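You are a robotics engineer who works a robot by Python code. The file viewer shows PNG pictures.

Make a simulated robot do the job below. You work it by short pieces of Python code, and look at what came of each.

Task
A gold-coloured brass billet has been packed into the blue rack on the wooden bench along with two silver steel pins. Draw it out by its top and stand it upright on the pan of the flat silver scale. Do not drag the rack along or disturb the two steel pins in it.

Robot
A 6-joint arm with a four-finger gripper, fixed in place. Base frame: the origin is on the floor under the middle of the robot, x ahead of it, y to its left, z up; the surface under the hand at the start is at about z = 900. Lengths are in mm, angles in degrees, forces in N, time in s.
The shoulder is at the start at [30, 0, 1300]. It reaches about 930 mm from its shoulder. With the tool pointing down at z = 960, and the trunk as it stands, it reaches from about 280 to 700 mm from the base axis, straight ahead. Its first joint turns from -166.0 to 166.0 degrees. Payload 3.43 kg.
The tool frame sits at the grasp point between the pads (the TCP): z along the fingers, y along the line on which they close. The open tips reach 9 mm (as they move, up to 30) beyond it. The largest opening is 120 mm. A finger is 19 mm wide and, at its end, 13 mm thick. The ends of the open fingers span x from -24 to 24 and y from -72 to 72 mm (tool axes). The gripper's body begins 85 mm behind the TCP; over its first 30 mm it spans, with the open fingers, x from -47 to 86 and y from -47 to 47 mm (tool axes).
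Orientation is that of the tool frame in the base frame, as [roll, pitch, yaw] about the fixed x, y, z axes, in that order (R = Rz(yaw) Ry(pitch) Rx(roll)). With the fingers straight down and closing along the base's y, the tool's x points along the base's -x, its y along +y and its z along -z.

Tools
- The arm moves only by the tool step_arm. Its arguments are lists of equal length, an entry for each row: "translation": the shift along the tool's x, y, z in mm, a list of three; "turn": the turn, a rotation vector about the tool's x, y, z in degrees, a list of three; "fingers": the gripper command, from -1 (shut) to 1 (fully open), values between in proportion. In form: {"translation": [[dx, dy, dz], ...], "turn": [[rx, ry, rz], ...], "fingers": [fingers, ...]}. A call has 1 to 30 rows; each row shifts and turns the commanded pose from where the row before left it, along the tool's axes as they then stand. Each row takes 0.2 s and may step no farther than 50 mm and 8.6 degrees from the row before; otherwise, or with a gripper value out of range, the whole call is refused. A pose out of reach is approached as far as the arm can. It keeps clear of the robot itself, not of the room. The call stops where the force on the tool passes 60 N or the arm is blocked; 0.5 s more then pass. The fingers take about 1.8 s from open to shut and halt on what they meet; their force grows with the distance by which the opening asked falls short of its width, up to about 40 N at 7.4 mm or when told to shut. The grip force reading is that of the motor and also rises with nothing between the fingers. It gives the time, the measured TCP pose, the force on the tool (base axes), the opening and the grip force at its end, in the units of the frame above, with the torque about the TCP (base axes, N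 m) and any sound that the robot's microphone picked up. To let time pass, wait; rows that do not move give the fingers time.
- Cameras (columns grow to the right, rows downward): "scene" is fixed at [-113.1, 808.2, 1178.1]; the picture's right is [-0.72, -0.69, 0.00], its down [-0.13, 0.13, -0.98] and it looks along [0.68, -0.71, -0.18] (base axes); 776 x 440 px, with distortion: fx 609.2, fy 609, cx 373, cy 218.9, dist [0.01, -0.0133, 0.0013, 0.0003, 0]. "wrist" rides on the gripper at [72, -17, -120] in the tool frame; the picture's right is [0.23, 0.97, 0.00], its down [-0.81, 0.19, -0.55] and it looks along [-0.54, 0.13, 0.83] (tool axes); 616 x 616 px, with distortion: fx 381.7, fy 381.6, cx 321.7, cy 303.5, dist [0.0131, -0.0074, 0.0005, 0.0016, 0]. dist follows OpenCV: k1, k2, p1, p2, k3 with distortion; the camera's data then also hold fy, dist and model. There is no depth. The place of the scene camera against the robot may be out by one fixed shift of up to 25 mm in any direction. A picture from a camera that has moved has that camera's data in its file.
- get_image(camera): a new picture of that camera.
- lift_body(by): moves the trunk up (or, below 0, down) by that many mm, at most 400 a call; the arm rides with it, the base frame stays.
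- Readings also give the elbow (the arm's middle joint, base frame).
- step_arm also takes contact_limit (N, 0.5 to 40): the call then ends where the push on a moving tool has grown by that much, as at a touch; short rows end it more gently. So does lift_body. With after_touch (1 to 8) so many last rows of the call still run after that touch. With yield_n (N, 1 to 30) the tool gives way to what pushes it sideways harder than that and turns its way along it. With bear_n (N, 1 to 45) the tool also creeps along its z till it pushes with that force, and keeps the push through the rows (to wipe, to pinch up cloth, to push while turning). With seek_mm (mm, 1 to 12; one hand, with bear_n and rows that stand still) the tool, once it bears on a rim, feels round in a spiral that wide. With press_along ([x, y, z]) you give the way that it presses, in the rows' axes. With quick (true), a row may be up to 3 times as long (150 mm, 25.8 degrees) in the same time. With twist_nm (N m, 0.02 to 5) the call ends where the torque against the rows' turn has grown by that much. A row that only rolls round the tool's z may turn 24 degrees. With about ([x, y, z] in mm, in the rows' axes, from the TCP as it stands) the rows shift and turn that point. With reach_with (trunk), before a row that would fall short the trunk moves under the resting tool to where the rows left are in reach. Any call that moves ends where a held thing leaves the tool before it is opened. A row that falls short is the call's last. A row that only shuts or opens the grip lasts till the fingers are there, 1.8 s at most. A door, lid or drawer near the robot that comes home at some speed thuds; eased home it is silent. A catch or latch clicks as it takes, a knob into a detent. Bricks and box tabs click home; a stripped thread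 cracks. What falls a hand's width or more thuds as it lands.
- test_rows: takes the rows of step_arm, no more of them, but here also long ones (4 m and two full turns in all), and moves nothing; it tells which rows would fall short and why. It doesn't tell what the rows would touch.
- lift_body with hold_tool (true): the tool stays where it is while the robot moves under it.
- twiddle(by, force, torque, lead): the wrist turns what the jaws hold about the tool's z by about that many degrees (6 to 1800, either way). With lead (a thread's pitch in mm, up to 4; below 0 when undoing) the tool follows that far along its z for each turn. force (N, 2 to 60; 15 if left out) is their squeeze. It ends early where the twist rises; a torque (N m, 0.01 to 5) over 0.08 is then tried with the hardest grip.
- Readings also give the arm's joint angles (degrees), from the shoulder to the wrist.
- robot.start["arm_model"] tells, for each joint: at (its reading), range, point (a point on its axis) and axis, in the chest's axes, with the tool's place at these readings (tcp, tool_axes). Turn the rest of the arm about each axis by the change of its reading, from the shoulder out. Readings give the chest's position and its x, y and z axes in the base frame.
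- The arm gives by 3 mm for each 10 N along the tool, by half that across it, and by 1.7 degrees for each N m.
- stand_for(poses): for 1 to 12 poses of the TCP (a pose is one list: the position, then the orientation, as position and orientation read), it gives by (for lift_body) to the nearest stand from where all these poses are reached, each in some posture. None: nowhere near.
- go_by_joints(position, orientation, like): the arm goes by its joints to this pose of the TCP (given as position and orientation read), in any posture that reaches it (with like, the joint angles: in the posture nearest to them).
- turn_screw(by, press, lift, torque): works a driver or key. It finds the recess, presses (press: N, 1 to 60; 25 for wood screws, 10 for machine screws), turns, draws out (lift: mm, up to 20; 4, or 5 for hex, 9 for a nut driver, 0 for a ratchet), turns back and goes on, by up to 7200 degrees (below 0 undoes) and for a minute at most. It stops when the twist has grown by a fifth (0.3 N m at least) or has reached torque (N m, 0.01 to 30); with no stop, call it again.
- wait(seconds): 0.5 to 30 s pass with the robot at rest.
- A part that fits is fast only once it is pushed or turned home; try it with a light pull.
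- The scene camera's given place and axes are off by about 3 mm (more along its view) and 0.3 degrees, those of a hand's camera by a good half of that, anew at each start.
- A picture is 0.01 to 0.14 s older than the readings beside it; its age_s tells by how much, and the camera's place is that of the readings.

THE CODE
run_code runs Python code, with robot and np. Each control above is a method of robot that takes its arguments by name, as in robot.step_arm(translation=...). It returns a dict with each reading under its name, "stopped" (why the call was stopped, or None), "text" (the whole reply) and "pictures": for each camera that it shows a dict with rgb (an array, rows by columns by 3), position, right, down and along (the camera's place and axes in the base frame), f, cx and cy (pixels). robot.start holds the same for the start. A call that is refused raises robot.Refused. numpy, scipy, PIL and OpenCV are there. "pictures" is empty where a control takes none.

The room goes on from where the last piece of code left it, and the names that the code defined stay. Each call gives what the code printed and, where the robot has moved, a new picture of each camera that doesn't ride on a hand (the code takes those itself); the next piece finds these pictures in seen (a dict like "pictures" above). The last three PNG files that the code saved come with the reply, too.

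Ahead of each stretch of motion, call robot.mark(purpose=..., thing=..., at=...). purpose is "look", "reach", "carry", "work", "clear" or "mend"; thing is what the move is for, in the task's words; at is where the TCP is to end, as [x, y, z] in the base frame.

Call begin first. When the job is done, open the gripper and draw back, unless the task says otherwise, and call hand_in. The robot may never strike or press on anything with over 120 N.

Request:
begin()

```text
The code runs in /workdir/runs/start0.
t: 0.0
position: [313.4, 261.9, 1114.3]
orientation: [180.0, 0.0, 179.9]
wrist_force: [0.0, -0.4, 0.1]
ft_torque: [0.0, 0.0, 0.02]
grip_width: 119.5
grasp_force: 0.1
joint angles: [-42.7, 23.0, 0.0, 122.8, 0.0, 34.2, 42.7]
elbow: [157.8, 115.9, 1611.1]
trunk travel left (down, up): [-211.0, 229.0]
chest position: [1.2, 0.0, 1299.5]
chest axes: [[1.0, 0.0, 0.0], [0.0, 1.0, 0.0], [0.0, 0.0, 1.0]]
at 0 s; pictures: scene
```

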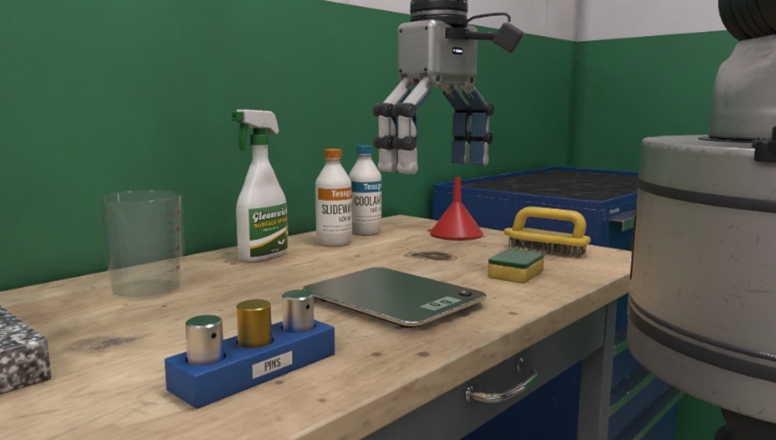

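```python
from PIL import Image
import cv2, json
print(robot.start.keys())
print(robot.start['text'])
print(robot.start['arm_model'])
s=robot.get_image(camera='scene'); w=robot.get_image(camera='wrist')
S=s['pictures']['scene']; W=w['pictures']['wrist']
for P in (S,W):
    print({k:v for k,v in P.items() if k!='rgb'})
Image.fromarray(S['rgb']).resize((1552,880),Image.LANCZOS).save('s0.png')
Image.fromarray(W['rgb']).resize((1232,1232),Image.LANCZOS).save('w0.png')
Image.fromarray(S['rgb'][260:420,140:360]).resize((1320,960),Image.BICUBIC).save('s0c.png')
```

```text
dict_keys(['stopped', 'text', 't', 'position', 'orientation', 'wrist_force', 'ft_torque', 'grip_width', 'grasp_force', 'joint angles', 'elbow', 'trunk travel left (down, up)', 'chest position', 'chest axes', 'pictures', 'arm_model'])
t: 0.0
position: [313.4, 261.9, 1114.3]
orientation: [180.0, 0.0, 179.9]
wrist_force: [0.0, -0.4, 0.1]
ft_torque: [0.0, 0.0, 0.02]
grip_width: 119.5
grasp_force: 0.1
joint angles: [-42.7, 23.0, 0.0, 122.8, 0.0, 34.2, 42.7]
elbow: [157.8, 115.9, 1611.1]
trunk travel left (down, up): [-211.0, 229.0]
chest position: [1.2, 0.0, 1299.5]
chest axes: [[1.0, 0.0, 0.0], [0.0, 1.0, 0.0], [0.0, 0.0, 1.0]]
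{'at': [-42.74, 22.95, 0.0, 122.81, 0.0, 34.24, 42.73], 'range': [[-164.0, 164.0], [-84.0, 118.0], [0.0, 0.0], [2.0, 147.0], [-164.0, 164.0], [-115.0, 115.0], [-172.0, 172.0]], 'point': [[30.0, 0.0, -163.8], [30.0, 0.0, 0.0], [60.4, 28.1, 97.7], [156.3, 116.7, 311.2], [221.9, 177.4, 245.6], [313.7, 262.1, 62.2], [313.7, 262.1, -7.8]], 'axis': [[0.0, 0.0, -1.0], [-0.6786, 0.7345, 0.0], [0.0, 0.0, 0.0], [-0.6786, 0.7345, 0.0], [0.4133, 0.3818, -0.8267], [-0.6786, 0.7345, 0.0], [0.0, 0.0, -1.0]], 'slides': [False, False, False, False, False, False, False], 'tcp': [313.7, 262.1, -185.8], 'tool_axes': [[-1.0, -0.0001, 0.0], [-0.0001, 1.0, 0.0], [0.0, 0.0, -1.0]]}
{'position': array([-113.1,  808.2, 1178.1]), 'right': array([-0.7195, -0.6945,  0.    ]), 'down': array([-0.1279,  0.1325, -0.9829]), 'along': array([ 0.6827, -0.7072, -0.1841]), 'f': 609.2, 'cx': 373.0, 'cy': 218.9, 'fy': 609.0, 'dist': array([ 0.01  , -0.0133,  0.0013,  0.0003,  0.    ]), 'model': 'radial', 'age_s': 0.094}
{'position': array([ 243.3,  245.2, 1233.7]), 'right': array([-0.23  ,  0.9732,  0.0012]), 'down': array([0.8109, 0.1909, 0.5533]), 'along': array([ 0.5382,  0.1282, -0.8331]), 'f': 381.7, 'cx': 321.7, 'cy': 303.5, 'fy': 381.6, 'dist': array([ 0.0131, -0.0074,  0.0005,  0.0016,  0.    ]), 'model': 'radial', 'age_s': 0.048}
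at 0 s; pictures: s0.png, w0.png, s0c.png
```

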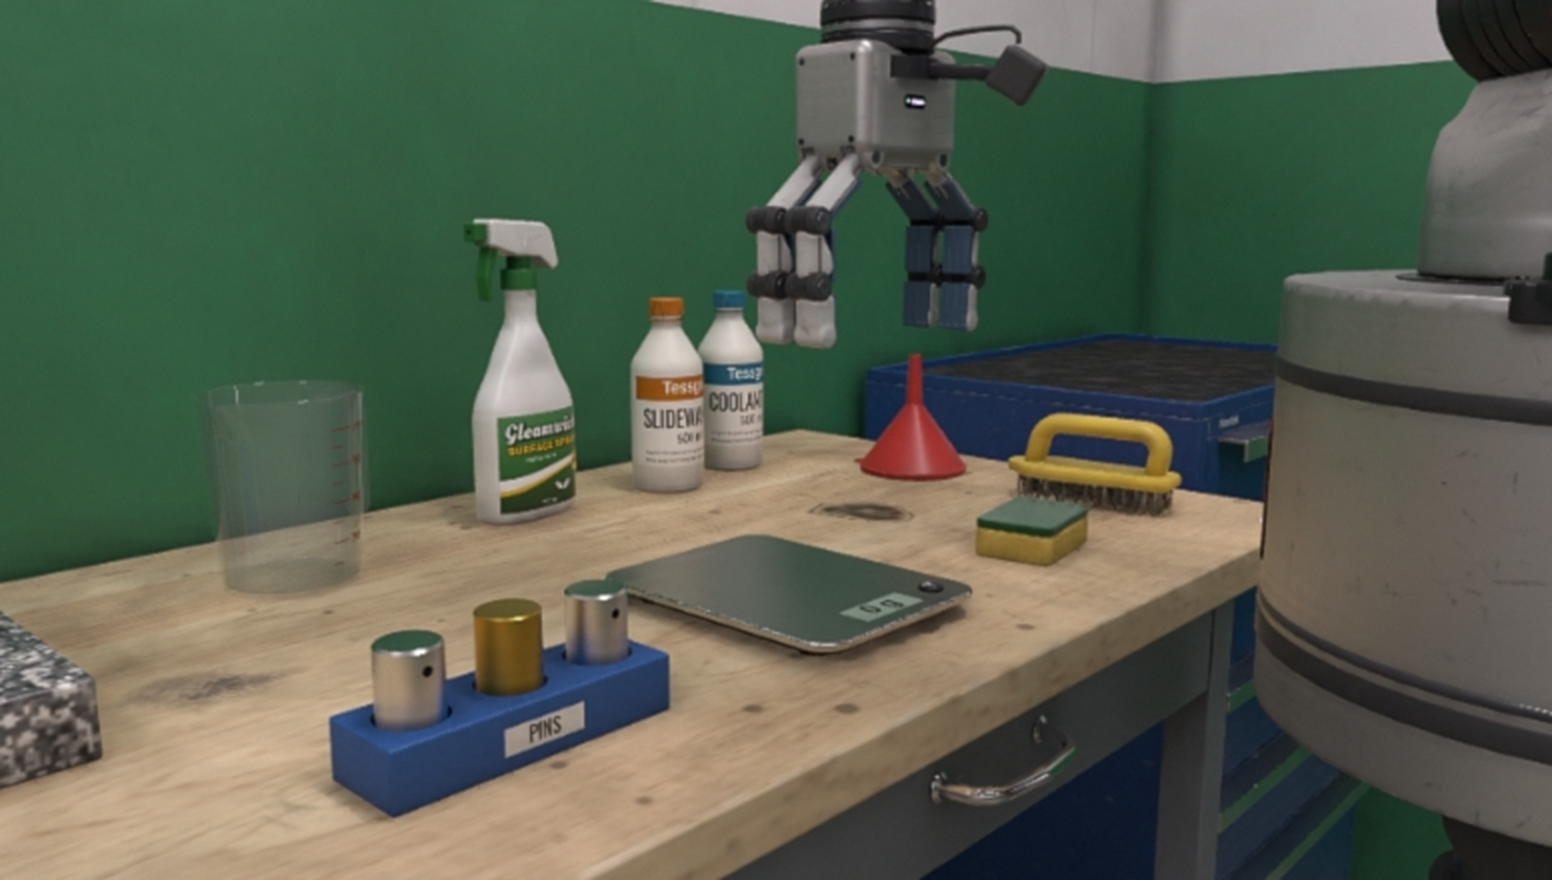

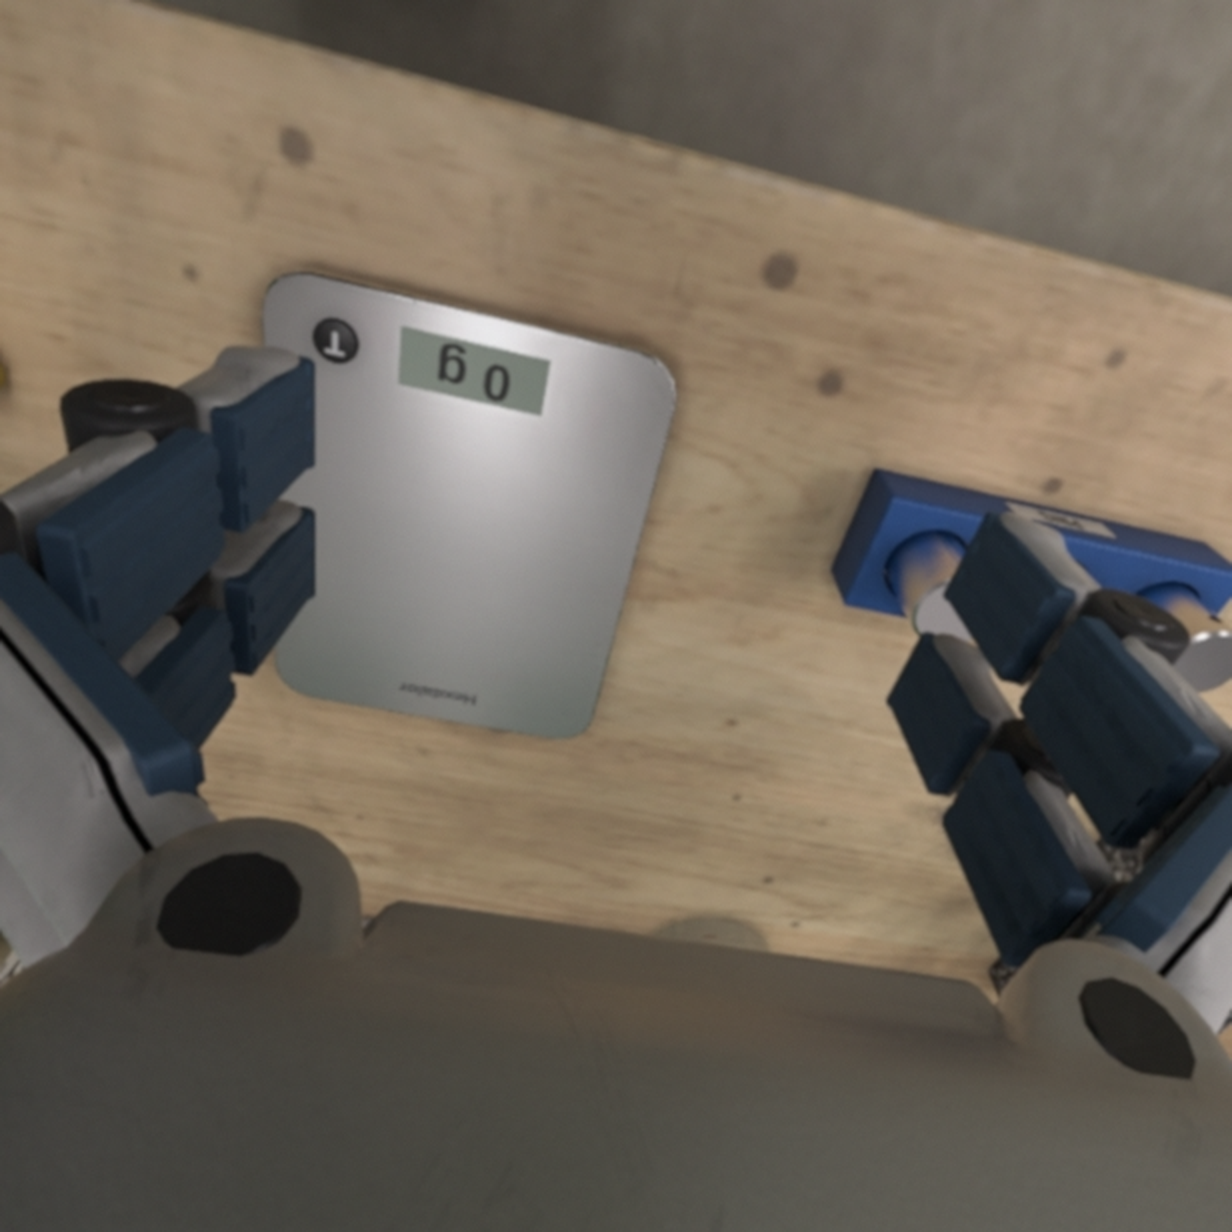

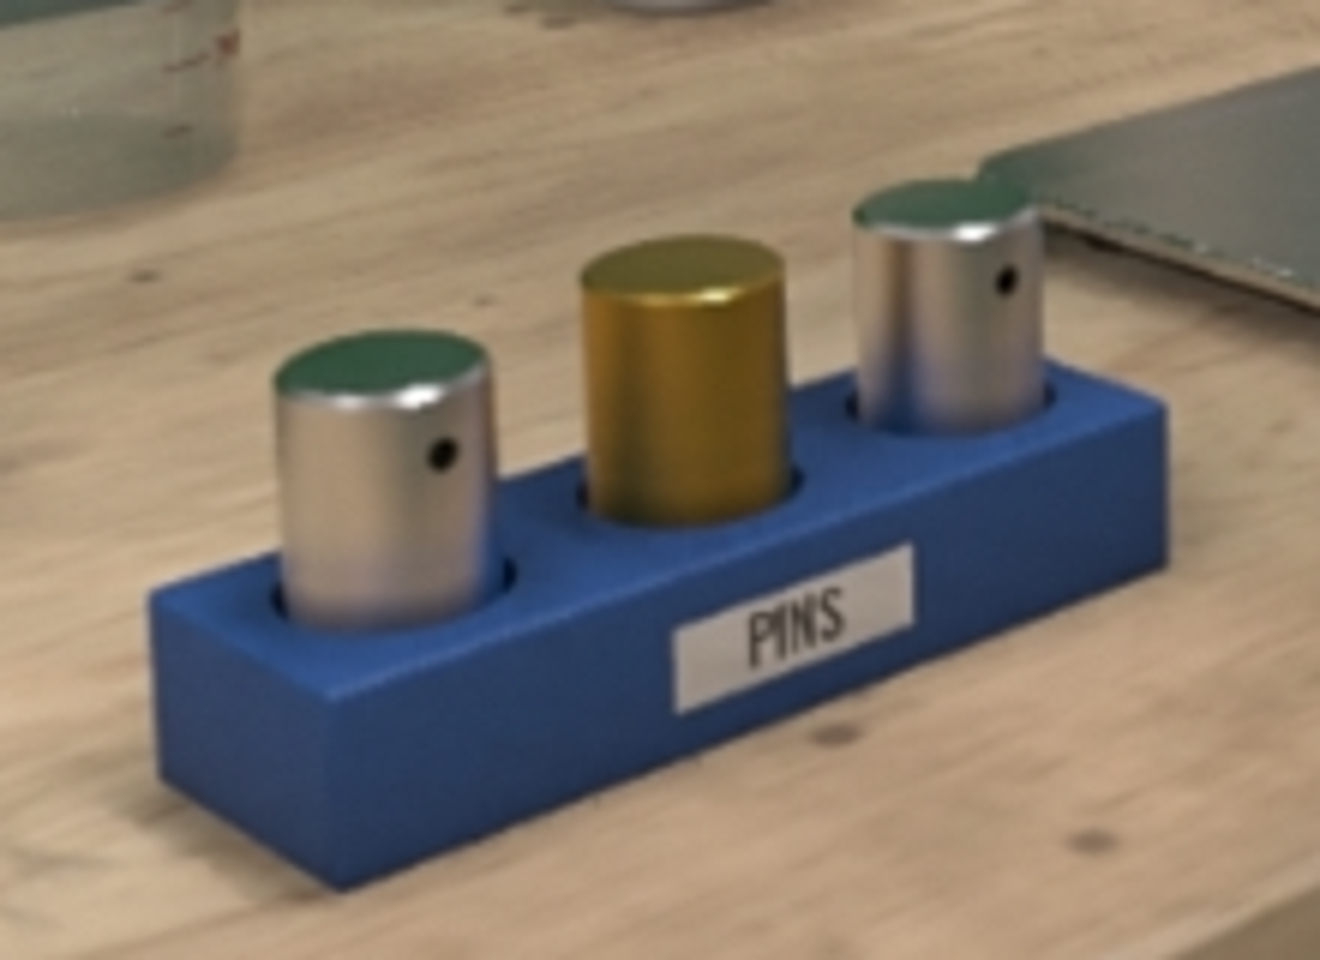

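```python
from scipy.spatial.transform import Rotation as Rot
from scipy.optimize import least_squares
def Kof(P): return np.array([[P['f'],0,P['cx']],[0,P['fy'],P['cy']],[0,0,1.]])
def Rof(P):
    M=np.stack([P['right'],P['down'],P['along']],1); u,_,vt=np.linalg.svd(M); return u@vt
def ray(P,uv):
    n=cv2.undistortPoints(np.array([[uv]],float),Kof(P),np.array(P['dist'],float))[0,0]
    d=Rof(P)@np.array([n[0],n[1],1]); return d/np.linalg.norm(d)
def onz(P,uv,z,sh=np.zeros(3)):
    d=ray(P,uv); o=P['position']+sh; return o+d*(z-o[2])/d[2]
def proj(P,X,sh=np.zeros(3)):
    X=np.atleast_2d(X).astype(float); Xc=(X-(P['position']+sh))@Rof(P)
    return cv2.projectPoints(Xc,np.zeros(3),np.zeros(3),Kof(P),np.array(P['dist'],float))[0][:,0]
def tri(obs):
    A=np.zeros((3,3));b=np.zeros(3)
    for o,d in obs:
        M=np.eye(3)-np.outer(d,d);A+=M;b+=M@o
    X=np.linalg.solve(A,b); return X,[np.linalg.norm(np.cross(X-o,d)) for o,d in obs]
h=lambda p:((p[0]+.5)/2-.5,(p[1]+.5)/2-.5)
pairs={'A':((845,708),(780,270)),'B':((752,708),(830,382)),'C':((1025,627),(295,146)),'D':((643,800),(1116,357)),'E':((558,765),(1052,486)),'tare':((930,585),(336,340)),
'rackbot':((669,709),(876,469)),'racktop':((669,655),(890,499))}
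for k,(a,b) in pairs.items():
    X,e=tri([(S['position'],ray(S,h(a))),(W['position'],ray(W,h(b)))])
    print(k,X.round(1),np.round(e,1),onz(S,h(a),900).round(1),onz(W,h(b),900).round(1))
def crop(P,x0,y0,x1,y1,k,name,pts=None,sh=np.zeros(3)):
    im=cv2.resize(P['rgb'][y0:y1,x0:x1],None,fx=k,fy=k,interpolation=cv2.INTER_CUBIC).copy()
    if pts is not None:
        for u,v in proj(P,pts,sh):
            cv2.circle(im,(int(round((u-x0+.5)*k-.5)),int(round((v-y0+.5)*k-.5))),1,(255,0,0),-1)
    Image.fromarray(im).save(name)
crop(S,360,0,530,190,6,'a.png',np.array([[313.4+x,261.9+y,1114.3-9] for x in(-24,0,24) for y in (-72,-60,60,72)]))
crop(S,290,250,500,340,6,'b.png')
crop(W,400,215,616,365,6,'c.png')
```

```text
A [287.4 312.1 906.9] [2. 2.] [300.  299.8 900. ] [286.6 312.3 900. ]
B [324.8 347.7 906.5] [1.9 1.9] [337.9 336.5 900. ] [324.8 348.5 900. ]
C [287.8 125.4 907.1] [1.6 1.6] [299.5 108.9 900. ] [287.4 121.9 900. ]
D [287.4 460.7 906.7] [1.7 1.7] [299.7 452.  900. ] [286.9 463.7 900. ]
E [346.7 465.3 906.2] [1.3 1.3] [359.2 457.3 900. ] [347.5 468.3 900. ]
tare [348.6 147.5 927.2] [2. 2.] [401.   76.3 900. ] [356.  137.7 900. ]
rackbot [356.7 381.9 907.3] [0.9 0.9] [370.8 370.2 900. ] [358.3 384.2 900. ]
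racktop [357.7 380.4 937.8] [1.1 1.1] [433.8 312.6 900. ] [371.2 396.8 900. ]
at 0 s; pictures: a.png, b.png, c.png
```

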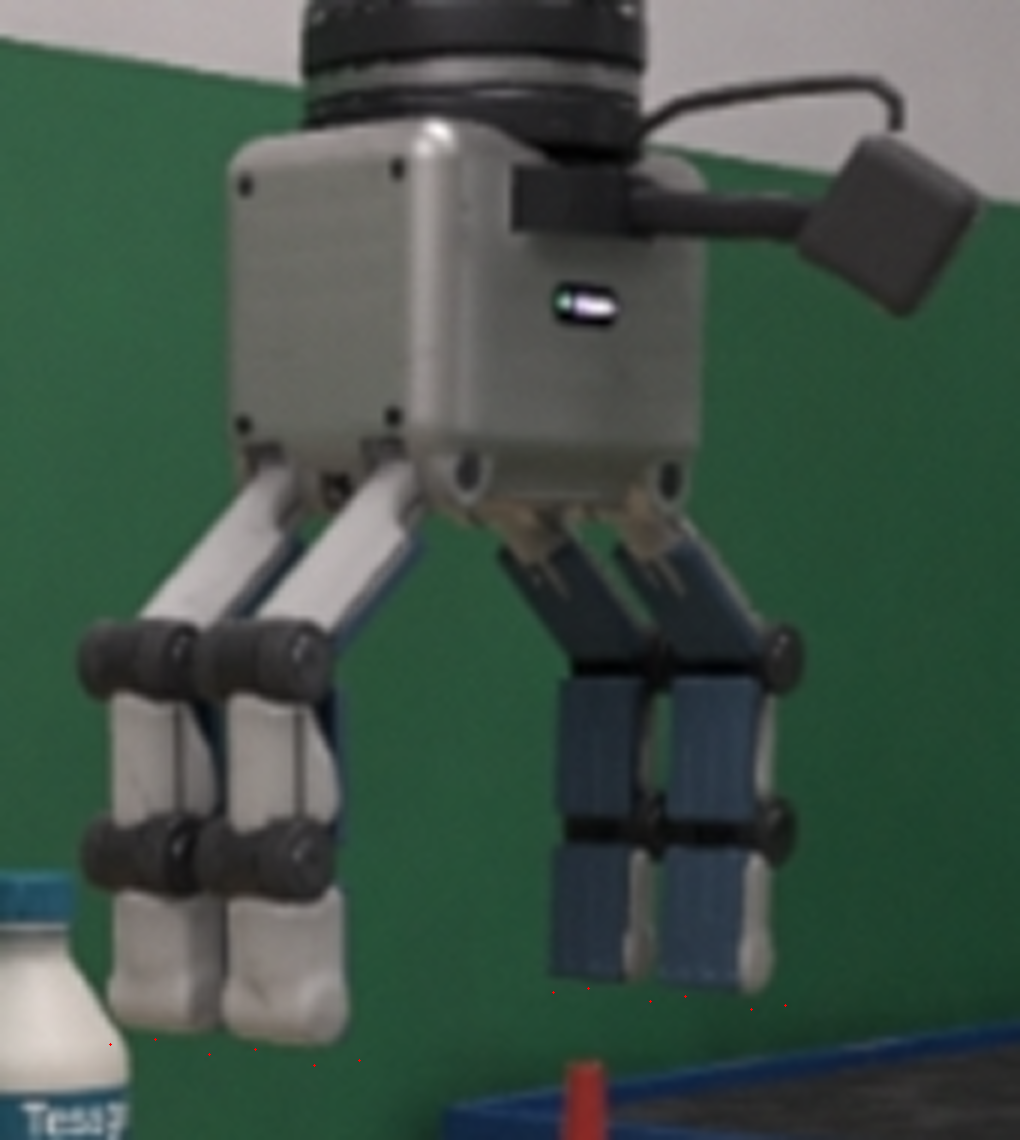

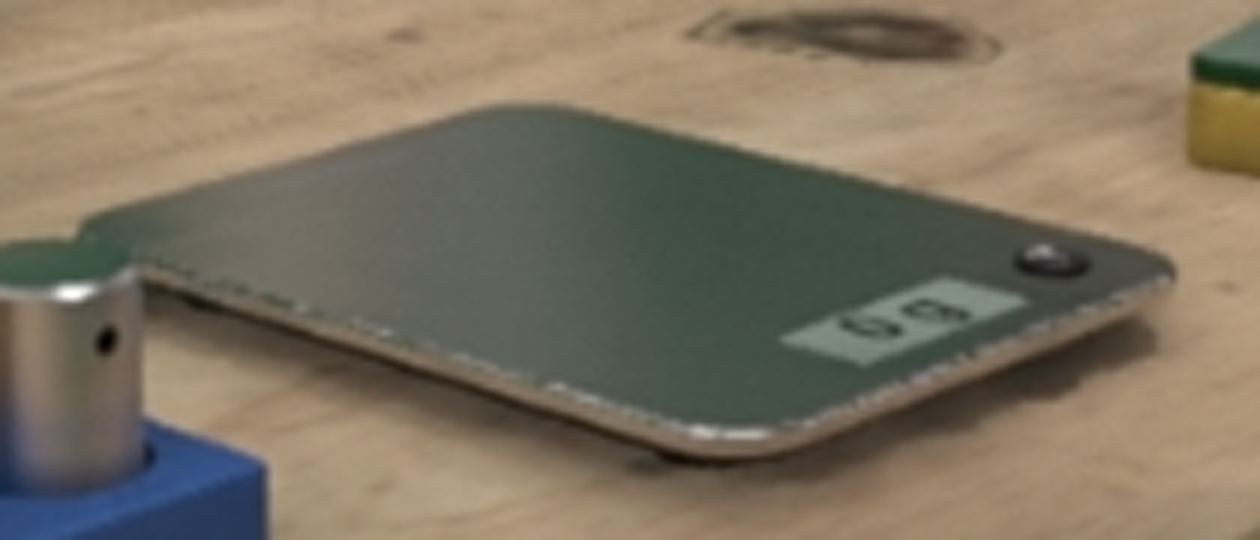

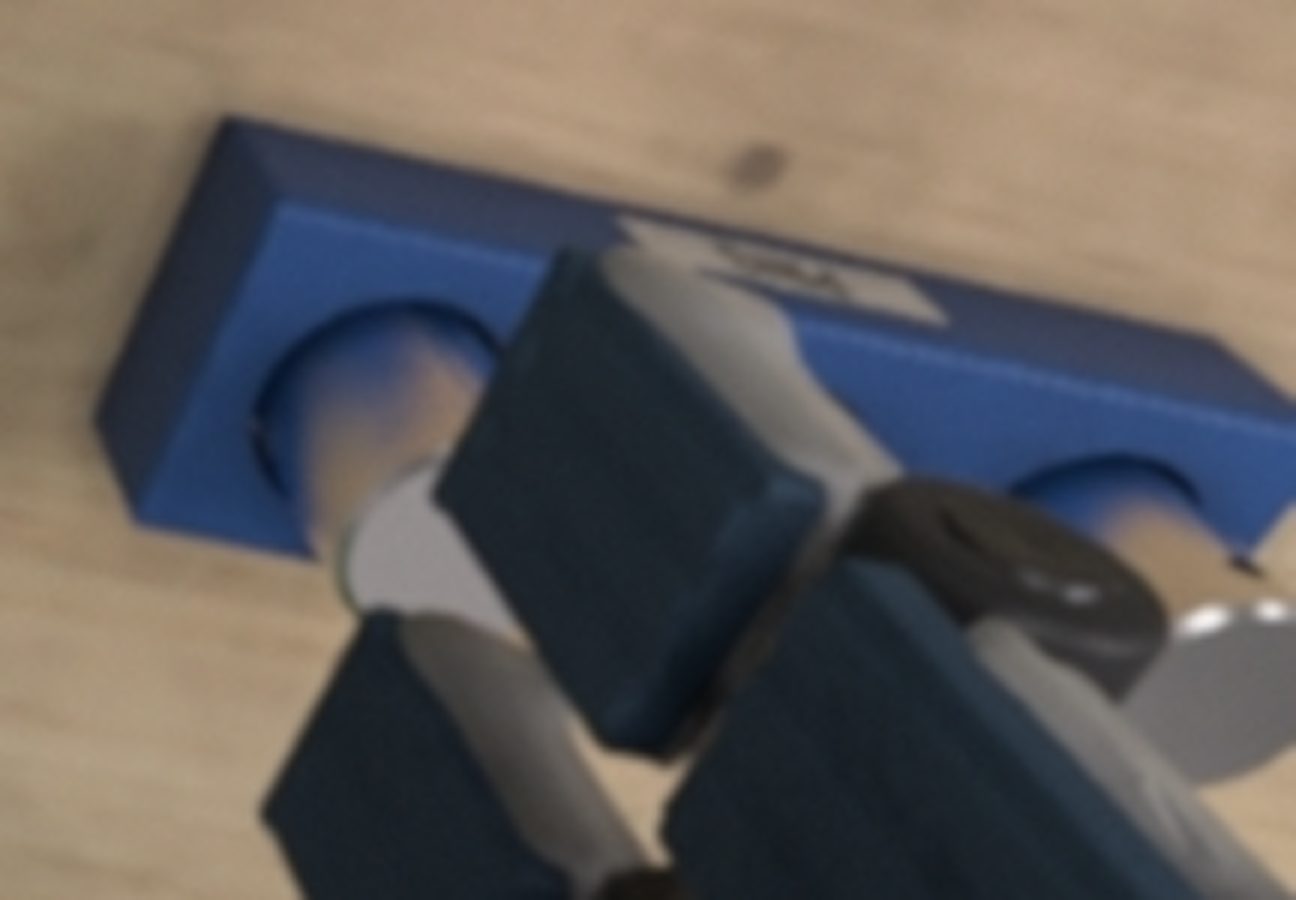

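```python
def c6(p,x0,y0,k=6): return ((p[0]+.5)/k-.5+x0,(p[1]+.5)/k-.5+y0)
sc=lambda p:c6(p,140,260); wc=lambda p:c6(p,400,215); ga=lambda p:c6(p,360,0); sb=lambda p:c6(p,290,250)
def rackpts(q):
    cx,cy,a,L,Wd,H,z=q
    u=np.array([-np.sin(a),np.cos(a),0]); v=np.array([np.cos(a),np.sin(a),0]); c=np.array([cx,cy,z])
    return lambda i,j,k: c+i*Wd/2*v+j*L/2*u+np.array([0,0,k*H])
Sr={(-1,1,0):(340,892),(-1,1,1):(333,698),(1,1,0):(158,778),(1,1,1):(150,597),(-1,-1,0):(1168,566),(-1,-1,1):(1168,402)}
Wr={(-1,-1,0):(225,115),(-1,-1,1):(280,205),(1,-1,0):(93,420),(1,-1,1):(135,524),(-1,1,0):(1213,335)}
Sg=[((553,976),(24,-60)),((742,992),(-24,-60))]
def res(x):
    sh=x[:3]; q=x[3:10]; f=rackpts(q); r=[]
    for k,p in Sr.items(): r+=list(proj(S,f(*k),sh)[0]-sc(p))
    for k,p in Wr.items(): r+=list(proj(W,f(*k))[0]-wc(p))
    for k in 'ABCDE':
        a,b=pairs[k]; r+=list(proj(S,onz(W,h(b),q[6]),sh)[0]-h(a))
    for p,(dx,dy) in Sg: r+=list(0.3*(proj(S,[313.4+dx,261.9+dy,1105.3],sh)[0]-ga(p)))
    r+=list(sh/30)
    return r
o=least_squares(res,[0,0,0,380,460,0,160,50,30,900]); print(o.x.round(2),np.degrees(o.x[5]),np.round(o.fun,1))
sh=o.x[:3]; q=o.x[3:]
zt=q[6]+q[5]
for n,p in dict(l=(390,583),m=(690,486),r=(951,402)).items(): print(n,onz(S,sc(p),zt,sh))
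for z in (965,970,975,980):
    print(z,[onz(S,sc(p),z,sh).round(1) for p in ((383,364),(683,266),(947,205))], np.linalg.norm(onz(S,sc((580,278)),z,sh)-onz(S,sc((786,258)),z,sh)))
for a,b in [((779,341),(543,416)),((863,366),(551,361)),((1030,301),(401,326)),((946,278),(398,383))]:
    print(tri([(S['position']+sh,ray(S,sb(a))),(W['position'],ray(W,h(b)))]))
```

```text
[-12.11  12.38  -1.38 386.3  470.23   0.   173.34  56.84  32.48 898.95] 0.25188939127321885 [ 0.2  0.5 -0.5  0.1  0.4  0.1 -0.2 -0.5 -0.3  0.4 -0.7  0.4 -0.4 -0.2
 -0.1 -0.2 -0.1 -0.2 -0.1  0.  -0.1 -0.3  0.5  0.1  0.5 -0.1 -0.2 -0.2
  0.4 -0.1  0.  -0.7 -0.5  0.1 -0.3  0.1 -0.4  0.4 -0. ]
l [389.61911368 527.33990774 931.43142148]
m [388.87337312 468.40515923 931.43142148]
r [388.0126328  410.23811302 931.43142148]
965 [array([399.8, 520.7, 965. ]), array([406.1, 456.4, 965. ]), array([400. , 400.5, 965. ])] 36.62520774945078
970 [array([387.4, 527.8, 970. ]), array([393.5, 465. , 970. ]), array([387.6, 410.4, 970. ])] 35.76024348190265
975 [array([375. , 534.9, 975. ]), array([381. , 473.6, 975. ]), array([375.2, 420.4, 975. ])] 34.895279214354545
980 [array([362.6, 541.9, 980. ]), array([368.5, 482.2, 980. ]), array([362.8, 430.3, 980. ])] 34.03031494680639
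(array([361.79650009, 229.19111088, 917.17014864]), [np.float64(0.47091941762517087), np.float64(0.47091941762505574)])
(array([338.45480355, 228.83228296, 916.91357722]), [np.float64(0.19155954257492405), np.float64(0.19155954257486804)])
(array([338.57194873, 168.2760337 , 917.09466534]), [np.float64(0.15146652352406725), np.float64(0.15146652352410075)])
(array([361.97422015, 168.46601075, 917.30493255]), [np.float64(0.0986302266970104), np.float64(0.09863022669688183)])
at 0 s; pictures: none, as the robot has not moved
```

```python
for p in [(262,320),(300,272),(645,352),(677,395),(594,715),(560,739),(310,697),(275,660),(336,340),(438,694)]:
    print(p,onz(W,h(p),917).round(1))
def Rm(o): return Rot.from_euler('xyz',o,degrees=True)
def rows_from(p0,R0,Ps,Rs,Fs):
    T=[];U=[];p=np.array(p0,float);R=R0
    for P_,R_ in zip(Ps,Rs):
        T.append(R.inv().apply(np.array(P_)-p).tolist()); U.append((R.inv()*R_).as_rotvec(degrees=True).tolist()); p=np.array(P_,float);R=R_
    return dict(translation=T,turn=U,fingers=[float(f) for f in Fs])
ss=lambda t:t*t*(3-2*t)
fo=lambda w:w/60-1
def show(r): print(r['text'])
p0=np.array(robot.start['position']);R0=Rm(robot.start['orientation'])
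Rg=Rm([180,0,-90]); p1=np.array([386.5,470,1035])
N=17; ts=ss(np.arange(1,N+1)/N); rv=(R0.inv()*Rg).as_rotvec()
Ps=[np.r_[p0[:2]+(p1-p0)[:2]*t,p0[2]+(p1-p0)[2]*t**1.6] for t in ts]; Rs=[R0*Rot.from_rotvec(rv*t) for t in ts]
rows=rows_from(p0,R0,Ps,Rs,[fo(120+(64-120)*t) for t in ts])
print(np.abs(rows['turn']).max(0))
show(robot.test_rows(**rows))
print(robot.stand_for(poses=[[386.5,470,974,180,0,-90],[386.5,470,1060,180,0,-90],[430,200,990,180,0,-90],[430,200,1090,180,0,-90]])['text'])
```

```text
(262, 320) [349.1 114.4 917. ]
(300, 272) [327.4 129.4 917. ]
(645, 352) [326.3 265.6 917. ]
(677, 395) [340.4 282.8 917. ]
(594, 715) [523.2 283.6 917. ]
(560, 739) [545.1 268.4 917. ]
(310, 697) [545.5 131.9 917. ]
(275, 660) [523.9 114.3 917. ]
(336, 340) [350.3 143.1 917. ]
(438, 694) [527.7 198.9 917. ]
[2.79275042e-30 9.72471259e-16 7.94083045e+00]
every row is in reach
by: 0.0
at 0 s; pictures: scene
```

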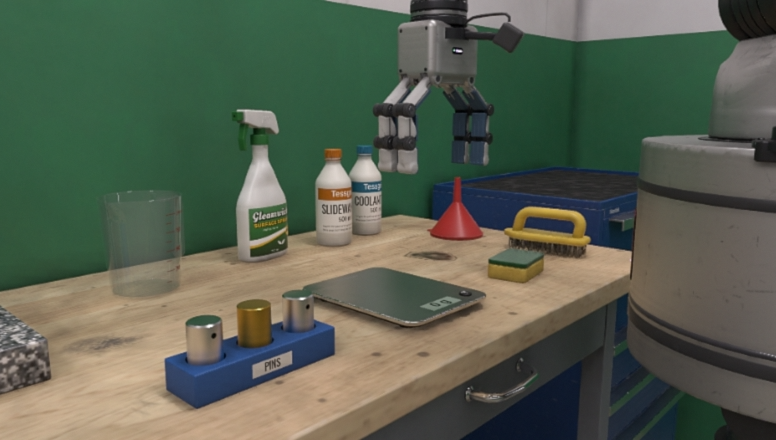

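```python
robot.mark(purpose='reach',thing='brass billet',at=[386.5,470,974])
r=robot.step_arm(**rows); show(r)
W1=robot.get_image(camera='wrist')['pictures']['wrist']; S1=robot.get_image(camera='scene')['pictures']['scene']
def circ(c,rad,n=48): 
    a=np.linspace(0,2*np.pi,n,endpoint=False); return np.array(c)+np.stack([rad*np.cos(a),rad*np.sin(a),0*a],1)
f=rackpts(q)
mp=np.vstack([circ([386.3,470.2,972],17.5),circ([386.3,411.7,970],17.5),circ([386.3,528.7,970],17.5),[f(i,j,k) for i in(-1,1) for j in (-1,1) for k in (0,1)]])
crop(W1,0,0,616,616,2,'a.png',mp)
crop(S1,140,130,380,420,4,'b.png',np.vstack([mp,[np.array(r['position'])+[x,y,z] for x in(-32,32) for y in(-24,24) for z in (0,-30)]]),sh)
```

```text
t: 4.2
position: [386.3, 470.5, 1033.9]
orientation: [-179.8, 0.1, -90.0]
wrist_force: [-0.4, 0.6, 0.5]
ft_torque: [-0.02, -0.01, 0.0]
grip_width: 63.1
grasp_force: 0.1
joint angles: [-52.9, 56.5, 0.0, 73.5, -0.2, 49.8, -37.0]
elbow: [221.4, 252.7, 1465.1]
joints allow a turn about the tool's z of: [210.0, -130.0]
trunk travel left (down, up): [-211.0, 229.0]
chest position: [1.2, 0.0, 1299.5]
chest axes: [[1.0, 0.0, 0.0], [0.0, 1.0, 0.0], [0.0, 0.0, 1.0]]
at 4 s; pictures: scene, a.png, b.png
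```

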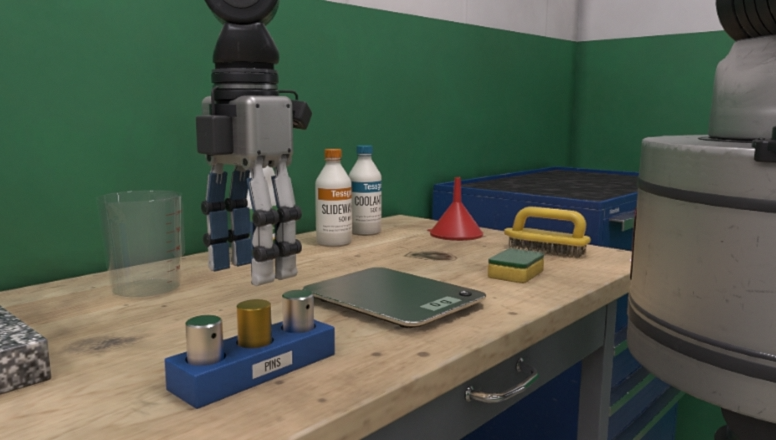

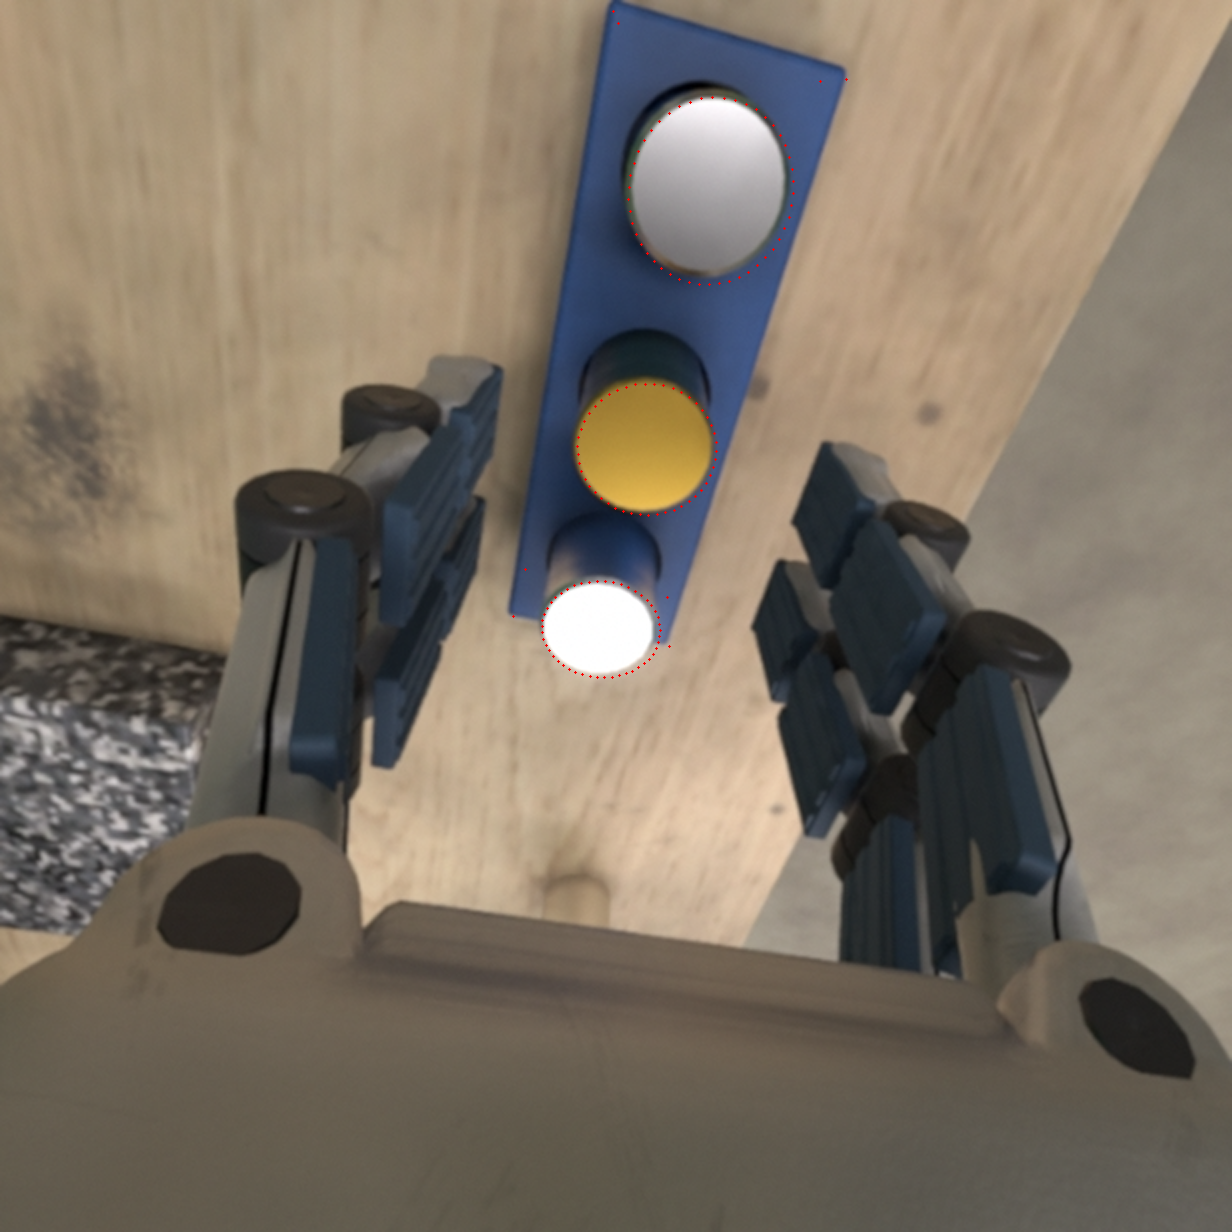

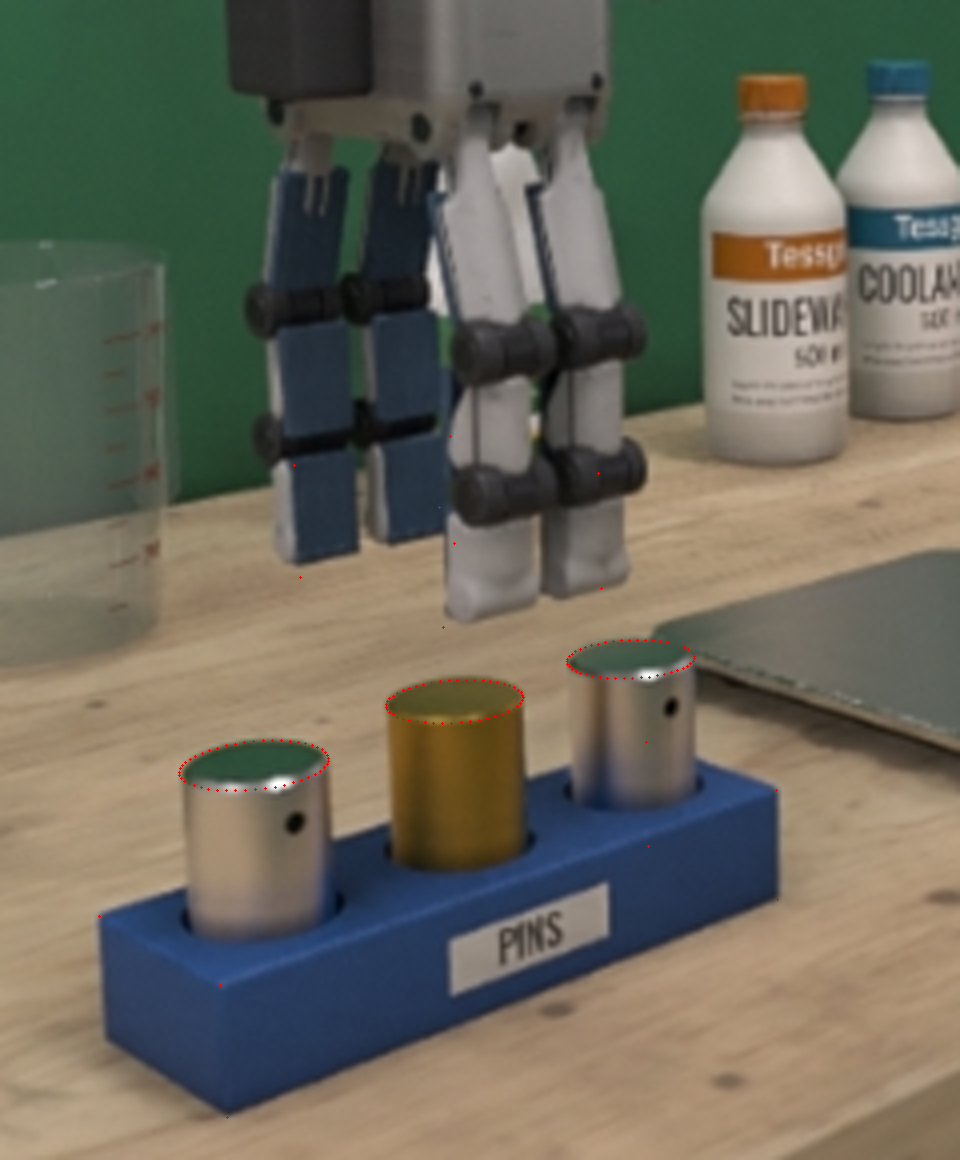

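```python
hsv=cv2.cvtColor(W1['rgb'],cv2.COLOR_RGB2HSV)
m=((hsv[...,0]>15)&(hsv[...,0]<32)&(hsv[...,1]>120)&(hsv[...,2]>90)).astype(np.uint8)
cs,_=cv2.findContours(m,cv2.RETR_EXTERNAL,cv2.CHAIN_APPROX_NONE); c=max(cs,key=cv2.contourArea)[:,0]
for z in (970,972,974):
    X=np.array([onz(W1,p,z) for p in c]); o=least_squares(lambda v:np.hypot(X[:,0]-v[0],X[:,1]-v[1])-v[2],[386,470,17]); print(z,o.x.round(2),o.fun.std().round(2))
# wrist-wrist triangulation
for a,b in [((1052,486),(756,386)),((1116,357),(929,412)),((893,498),(846,69)),((845,604),(613,0))]:
    print(tri([(W['position'],ray(W,h(a))),(W1['position'],ray(W1,h(b)))]))
pt=np.array(r['position'])
for p in [(502,368),(494,455),(485,498),(823,442),(793,522),(778,560),(752,627)]:
    print(p,(onz(W1,h(p),pt[2]-26.5)-pt).round(1))
crop(W1,200,150,460,360,5,'a.png')
```

```text
970 [387.41 470.14  17.33] 0.27
972 [387.58 469.35  17.14] 0.27
974 [387.75 468.57  16.95] 0.26
(array([348.47882087, 468.68123666, 898.20333066]), [np.float64(0.8532317427368159), np.float64(0.8532317427368981)])
(array([287.6880279 , 464.01088088, 897.83423304]), [np.float64(1.0959788524205747), np.float64(1.0959788524205087)])
(array([358.51649529, 382.37700576, 932.61304576]), [np.float64(0.8608663453019395), np.float64(0.860866345301868)])
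(array([414.69040513, 382.47512967, 933.02536999]), [np.float64(0.9975686114844748), np.float64(0.9975686114844878)])
(502, 368) [ 34.2 -24.6 -26.5]
(494, 455) [ 33.5  -6.6 -26.5]
(485, 498) [ 34.2   3.4 -26.5]
(823, 442) [-30.8 -24.7 -26.5]
(793, 522) [-31.   -6.2 -26.5]
(778, 560) [-30.9   3.5 -26.5]
(752, 627) [-30.9  22.2 -26.5]
at 4 s; pictures: a.png
```

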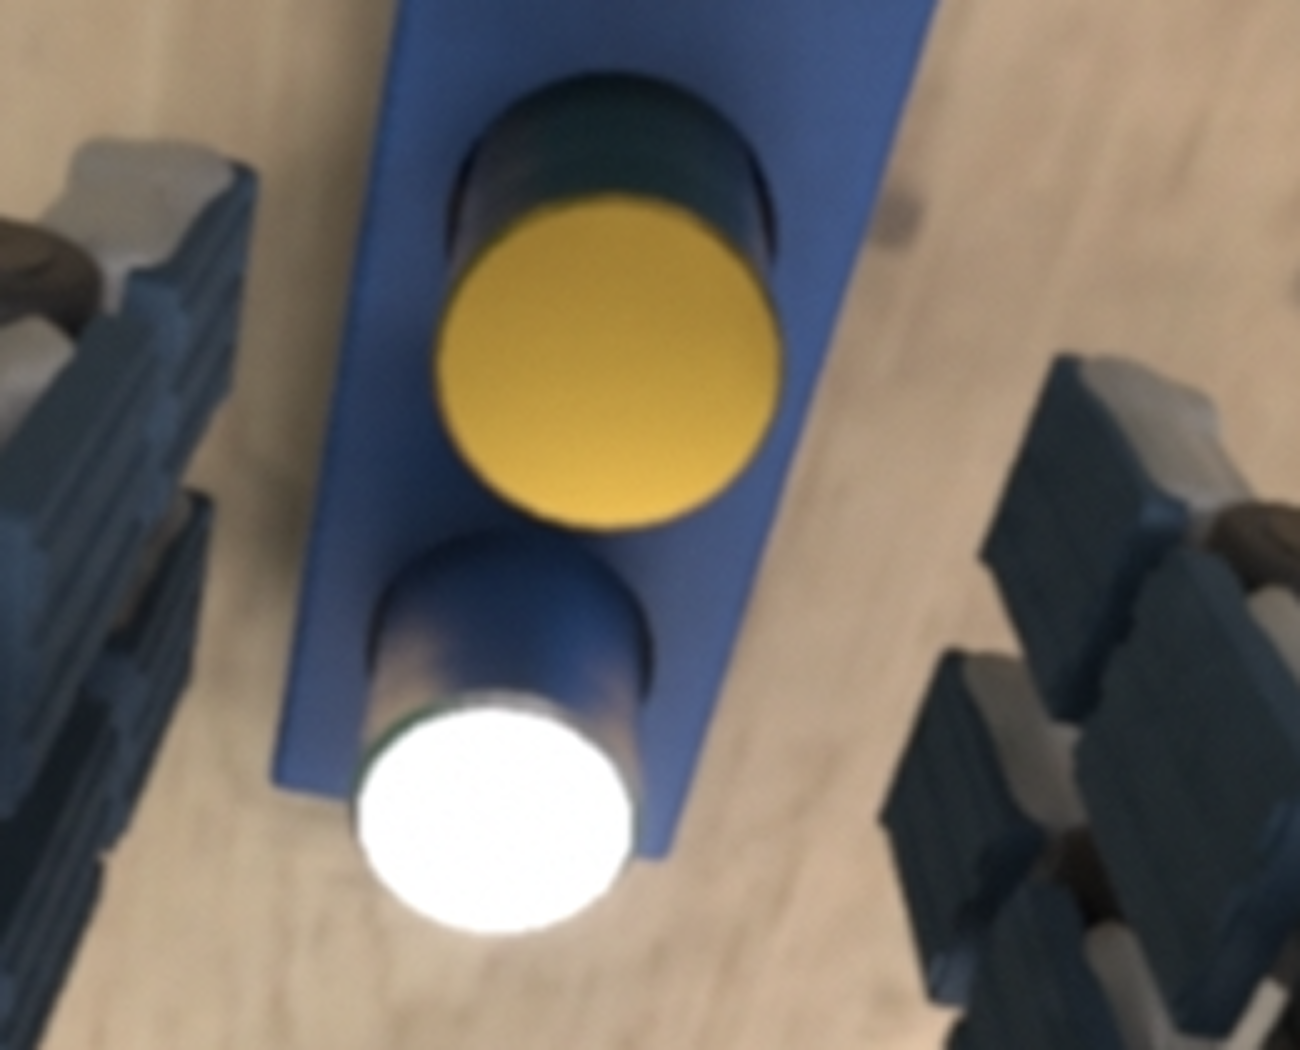

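```python
N=7; d=np.diff(np.r_[0,ss(np.arange(1,N+1)/N)])*62
r=robot.step_arm(translation=[[0,0,float(x)] for x in d],turn=[[0,0,0]]*N,fingers=[fo(64)]*N); show(r)
W2=robot.get_image(camera='wrist')['pictures']['wrist']; S2=robot.get_image(camera='scene')['pictures']['scene']
crop(W2,0,0,616,616,2,'a.png',mp)
crop(S2,140,230,380,420,5,'b.png')
def goldfit(P,zs):
    hsv=cv2.cvtColor(P['rgb'],cv2.COLOR_RGB2HSV)
    m=((hsv[...,0]>15)&(hsv[...,0]<32)&(hsv[...,1]>120)&(hsv[...,2]>60)).astype(np.uint8)
    cs,_=cv2.findContours(m,cv2.RETR_EXTERNAL,cv2.CHAIN_APPROX_NONE); c=max(cs,key=cv2.contourArea)[:,0]
    for z in zs:
        X=np.array([onz(P,p,z) for p in c]); o=least_squares(lambda v:np.hypot(X[:,0]-v[0],X[:,1]-v[1])-v[2],[X[:,0].mean(),X[:,1].mean(),17]); print(z,o.x.round(2),o.fun.std().round(2))
goldfit(W2,(970,972,974))
```

```text
t: 5.9
position: [385.9, 469.6, 973.6]
orientation: [-179.8, 0.1, -90.0]
wrist_force: [0.0, -0.5, 0.8]
ft_torque: [0.04, 0.02, 0.01]
grip_width: 63.1
grasp_force: 0.0
joint angles: [-52.9, 63.2, 0.0, 72.1, -0.2, 44.5, -37.0]
elbow: [230.7, 265.8, 1427.8]
joints allow a turn about the tool's z of: [210.0, -130.0]
trunk travel left (down, up): [-211.0, 229.0]
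chest position: [1.1, 0.0, 1299.5]
chest axes: [[1.0, 0.0, 0.0], [0.0, 1.0, 0.0], [0.0, 0.0, 1.0]]
970 [390.05 465.46  14.42] 4.14
972 [390.26 464.35  14.18] 4.08
974 [390.47 463.23  13.95] 4.01
at 6 s; pictures: scene, a.png, b.png
```

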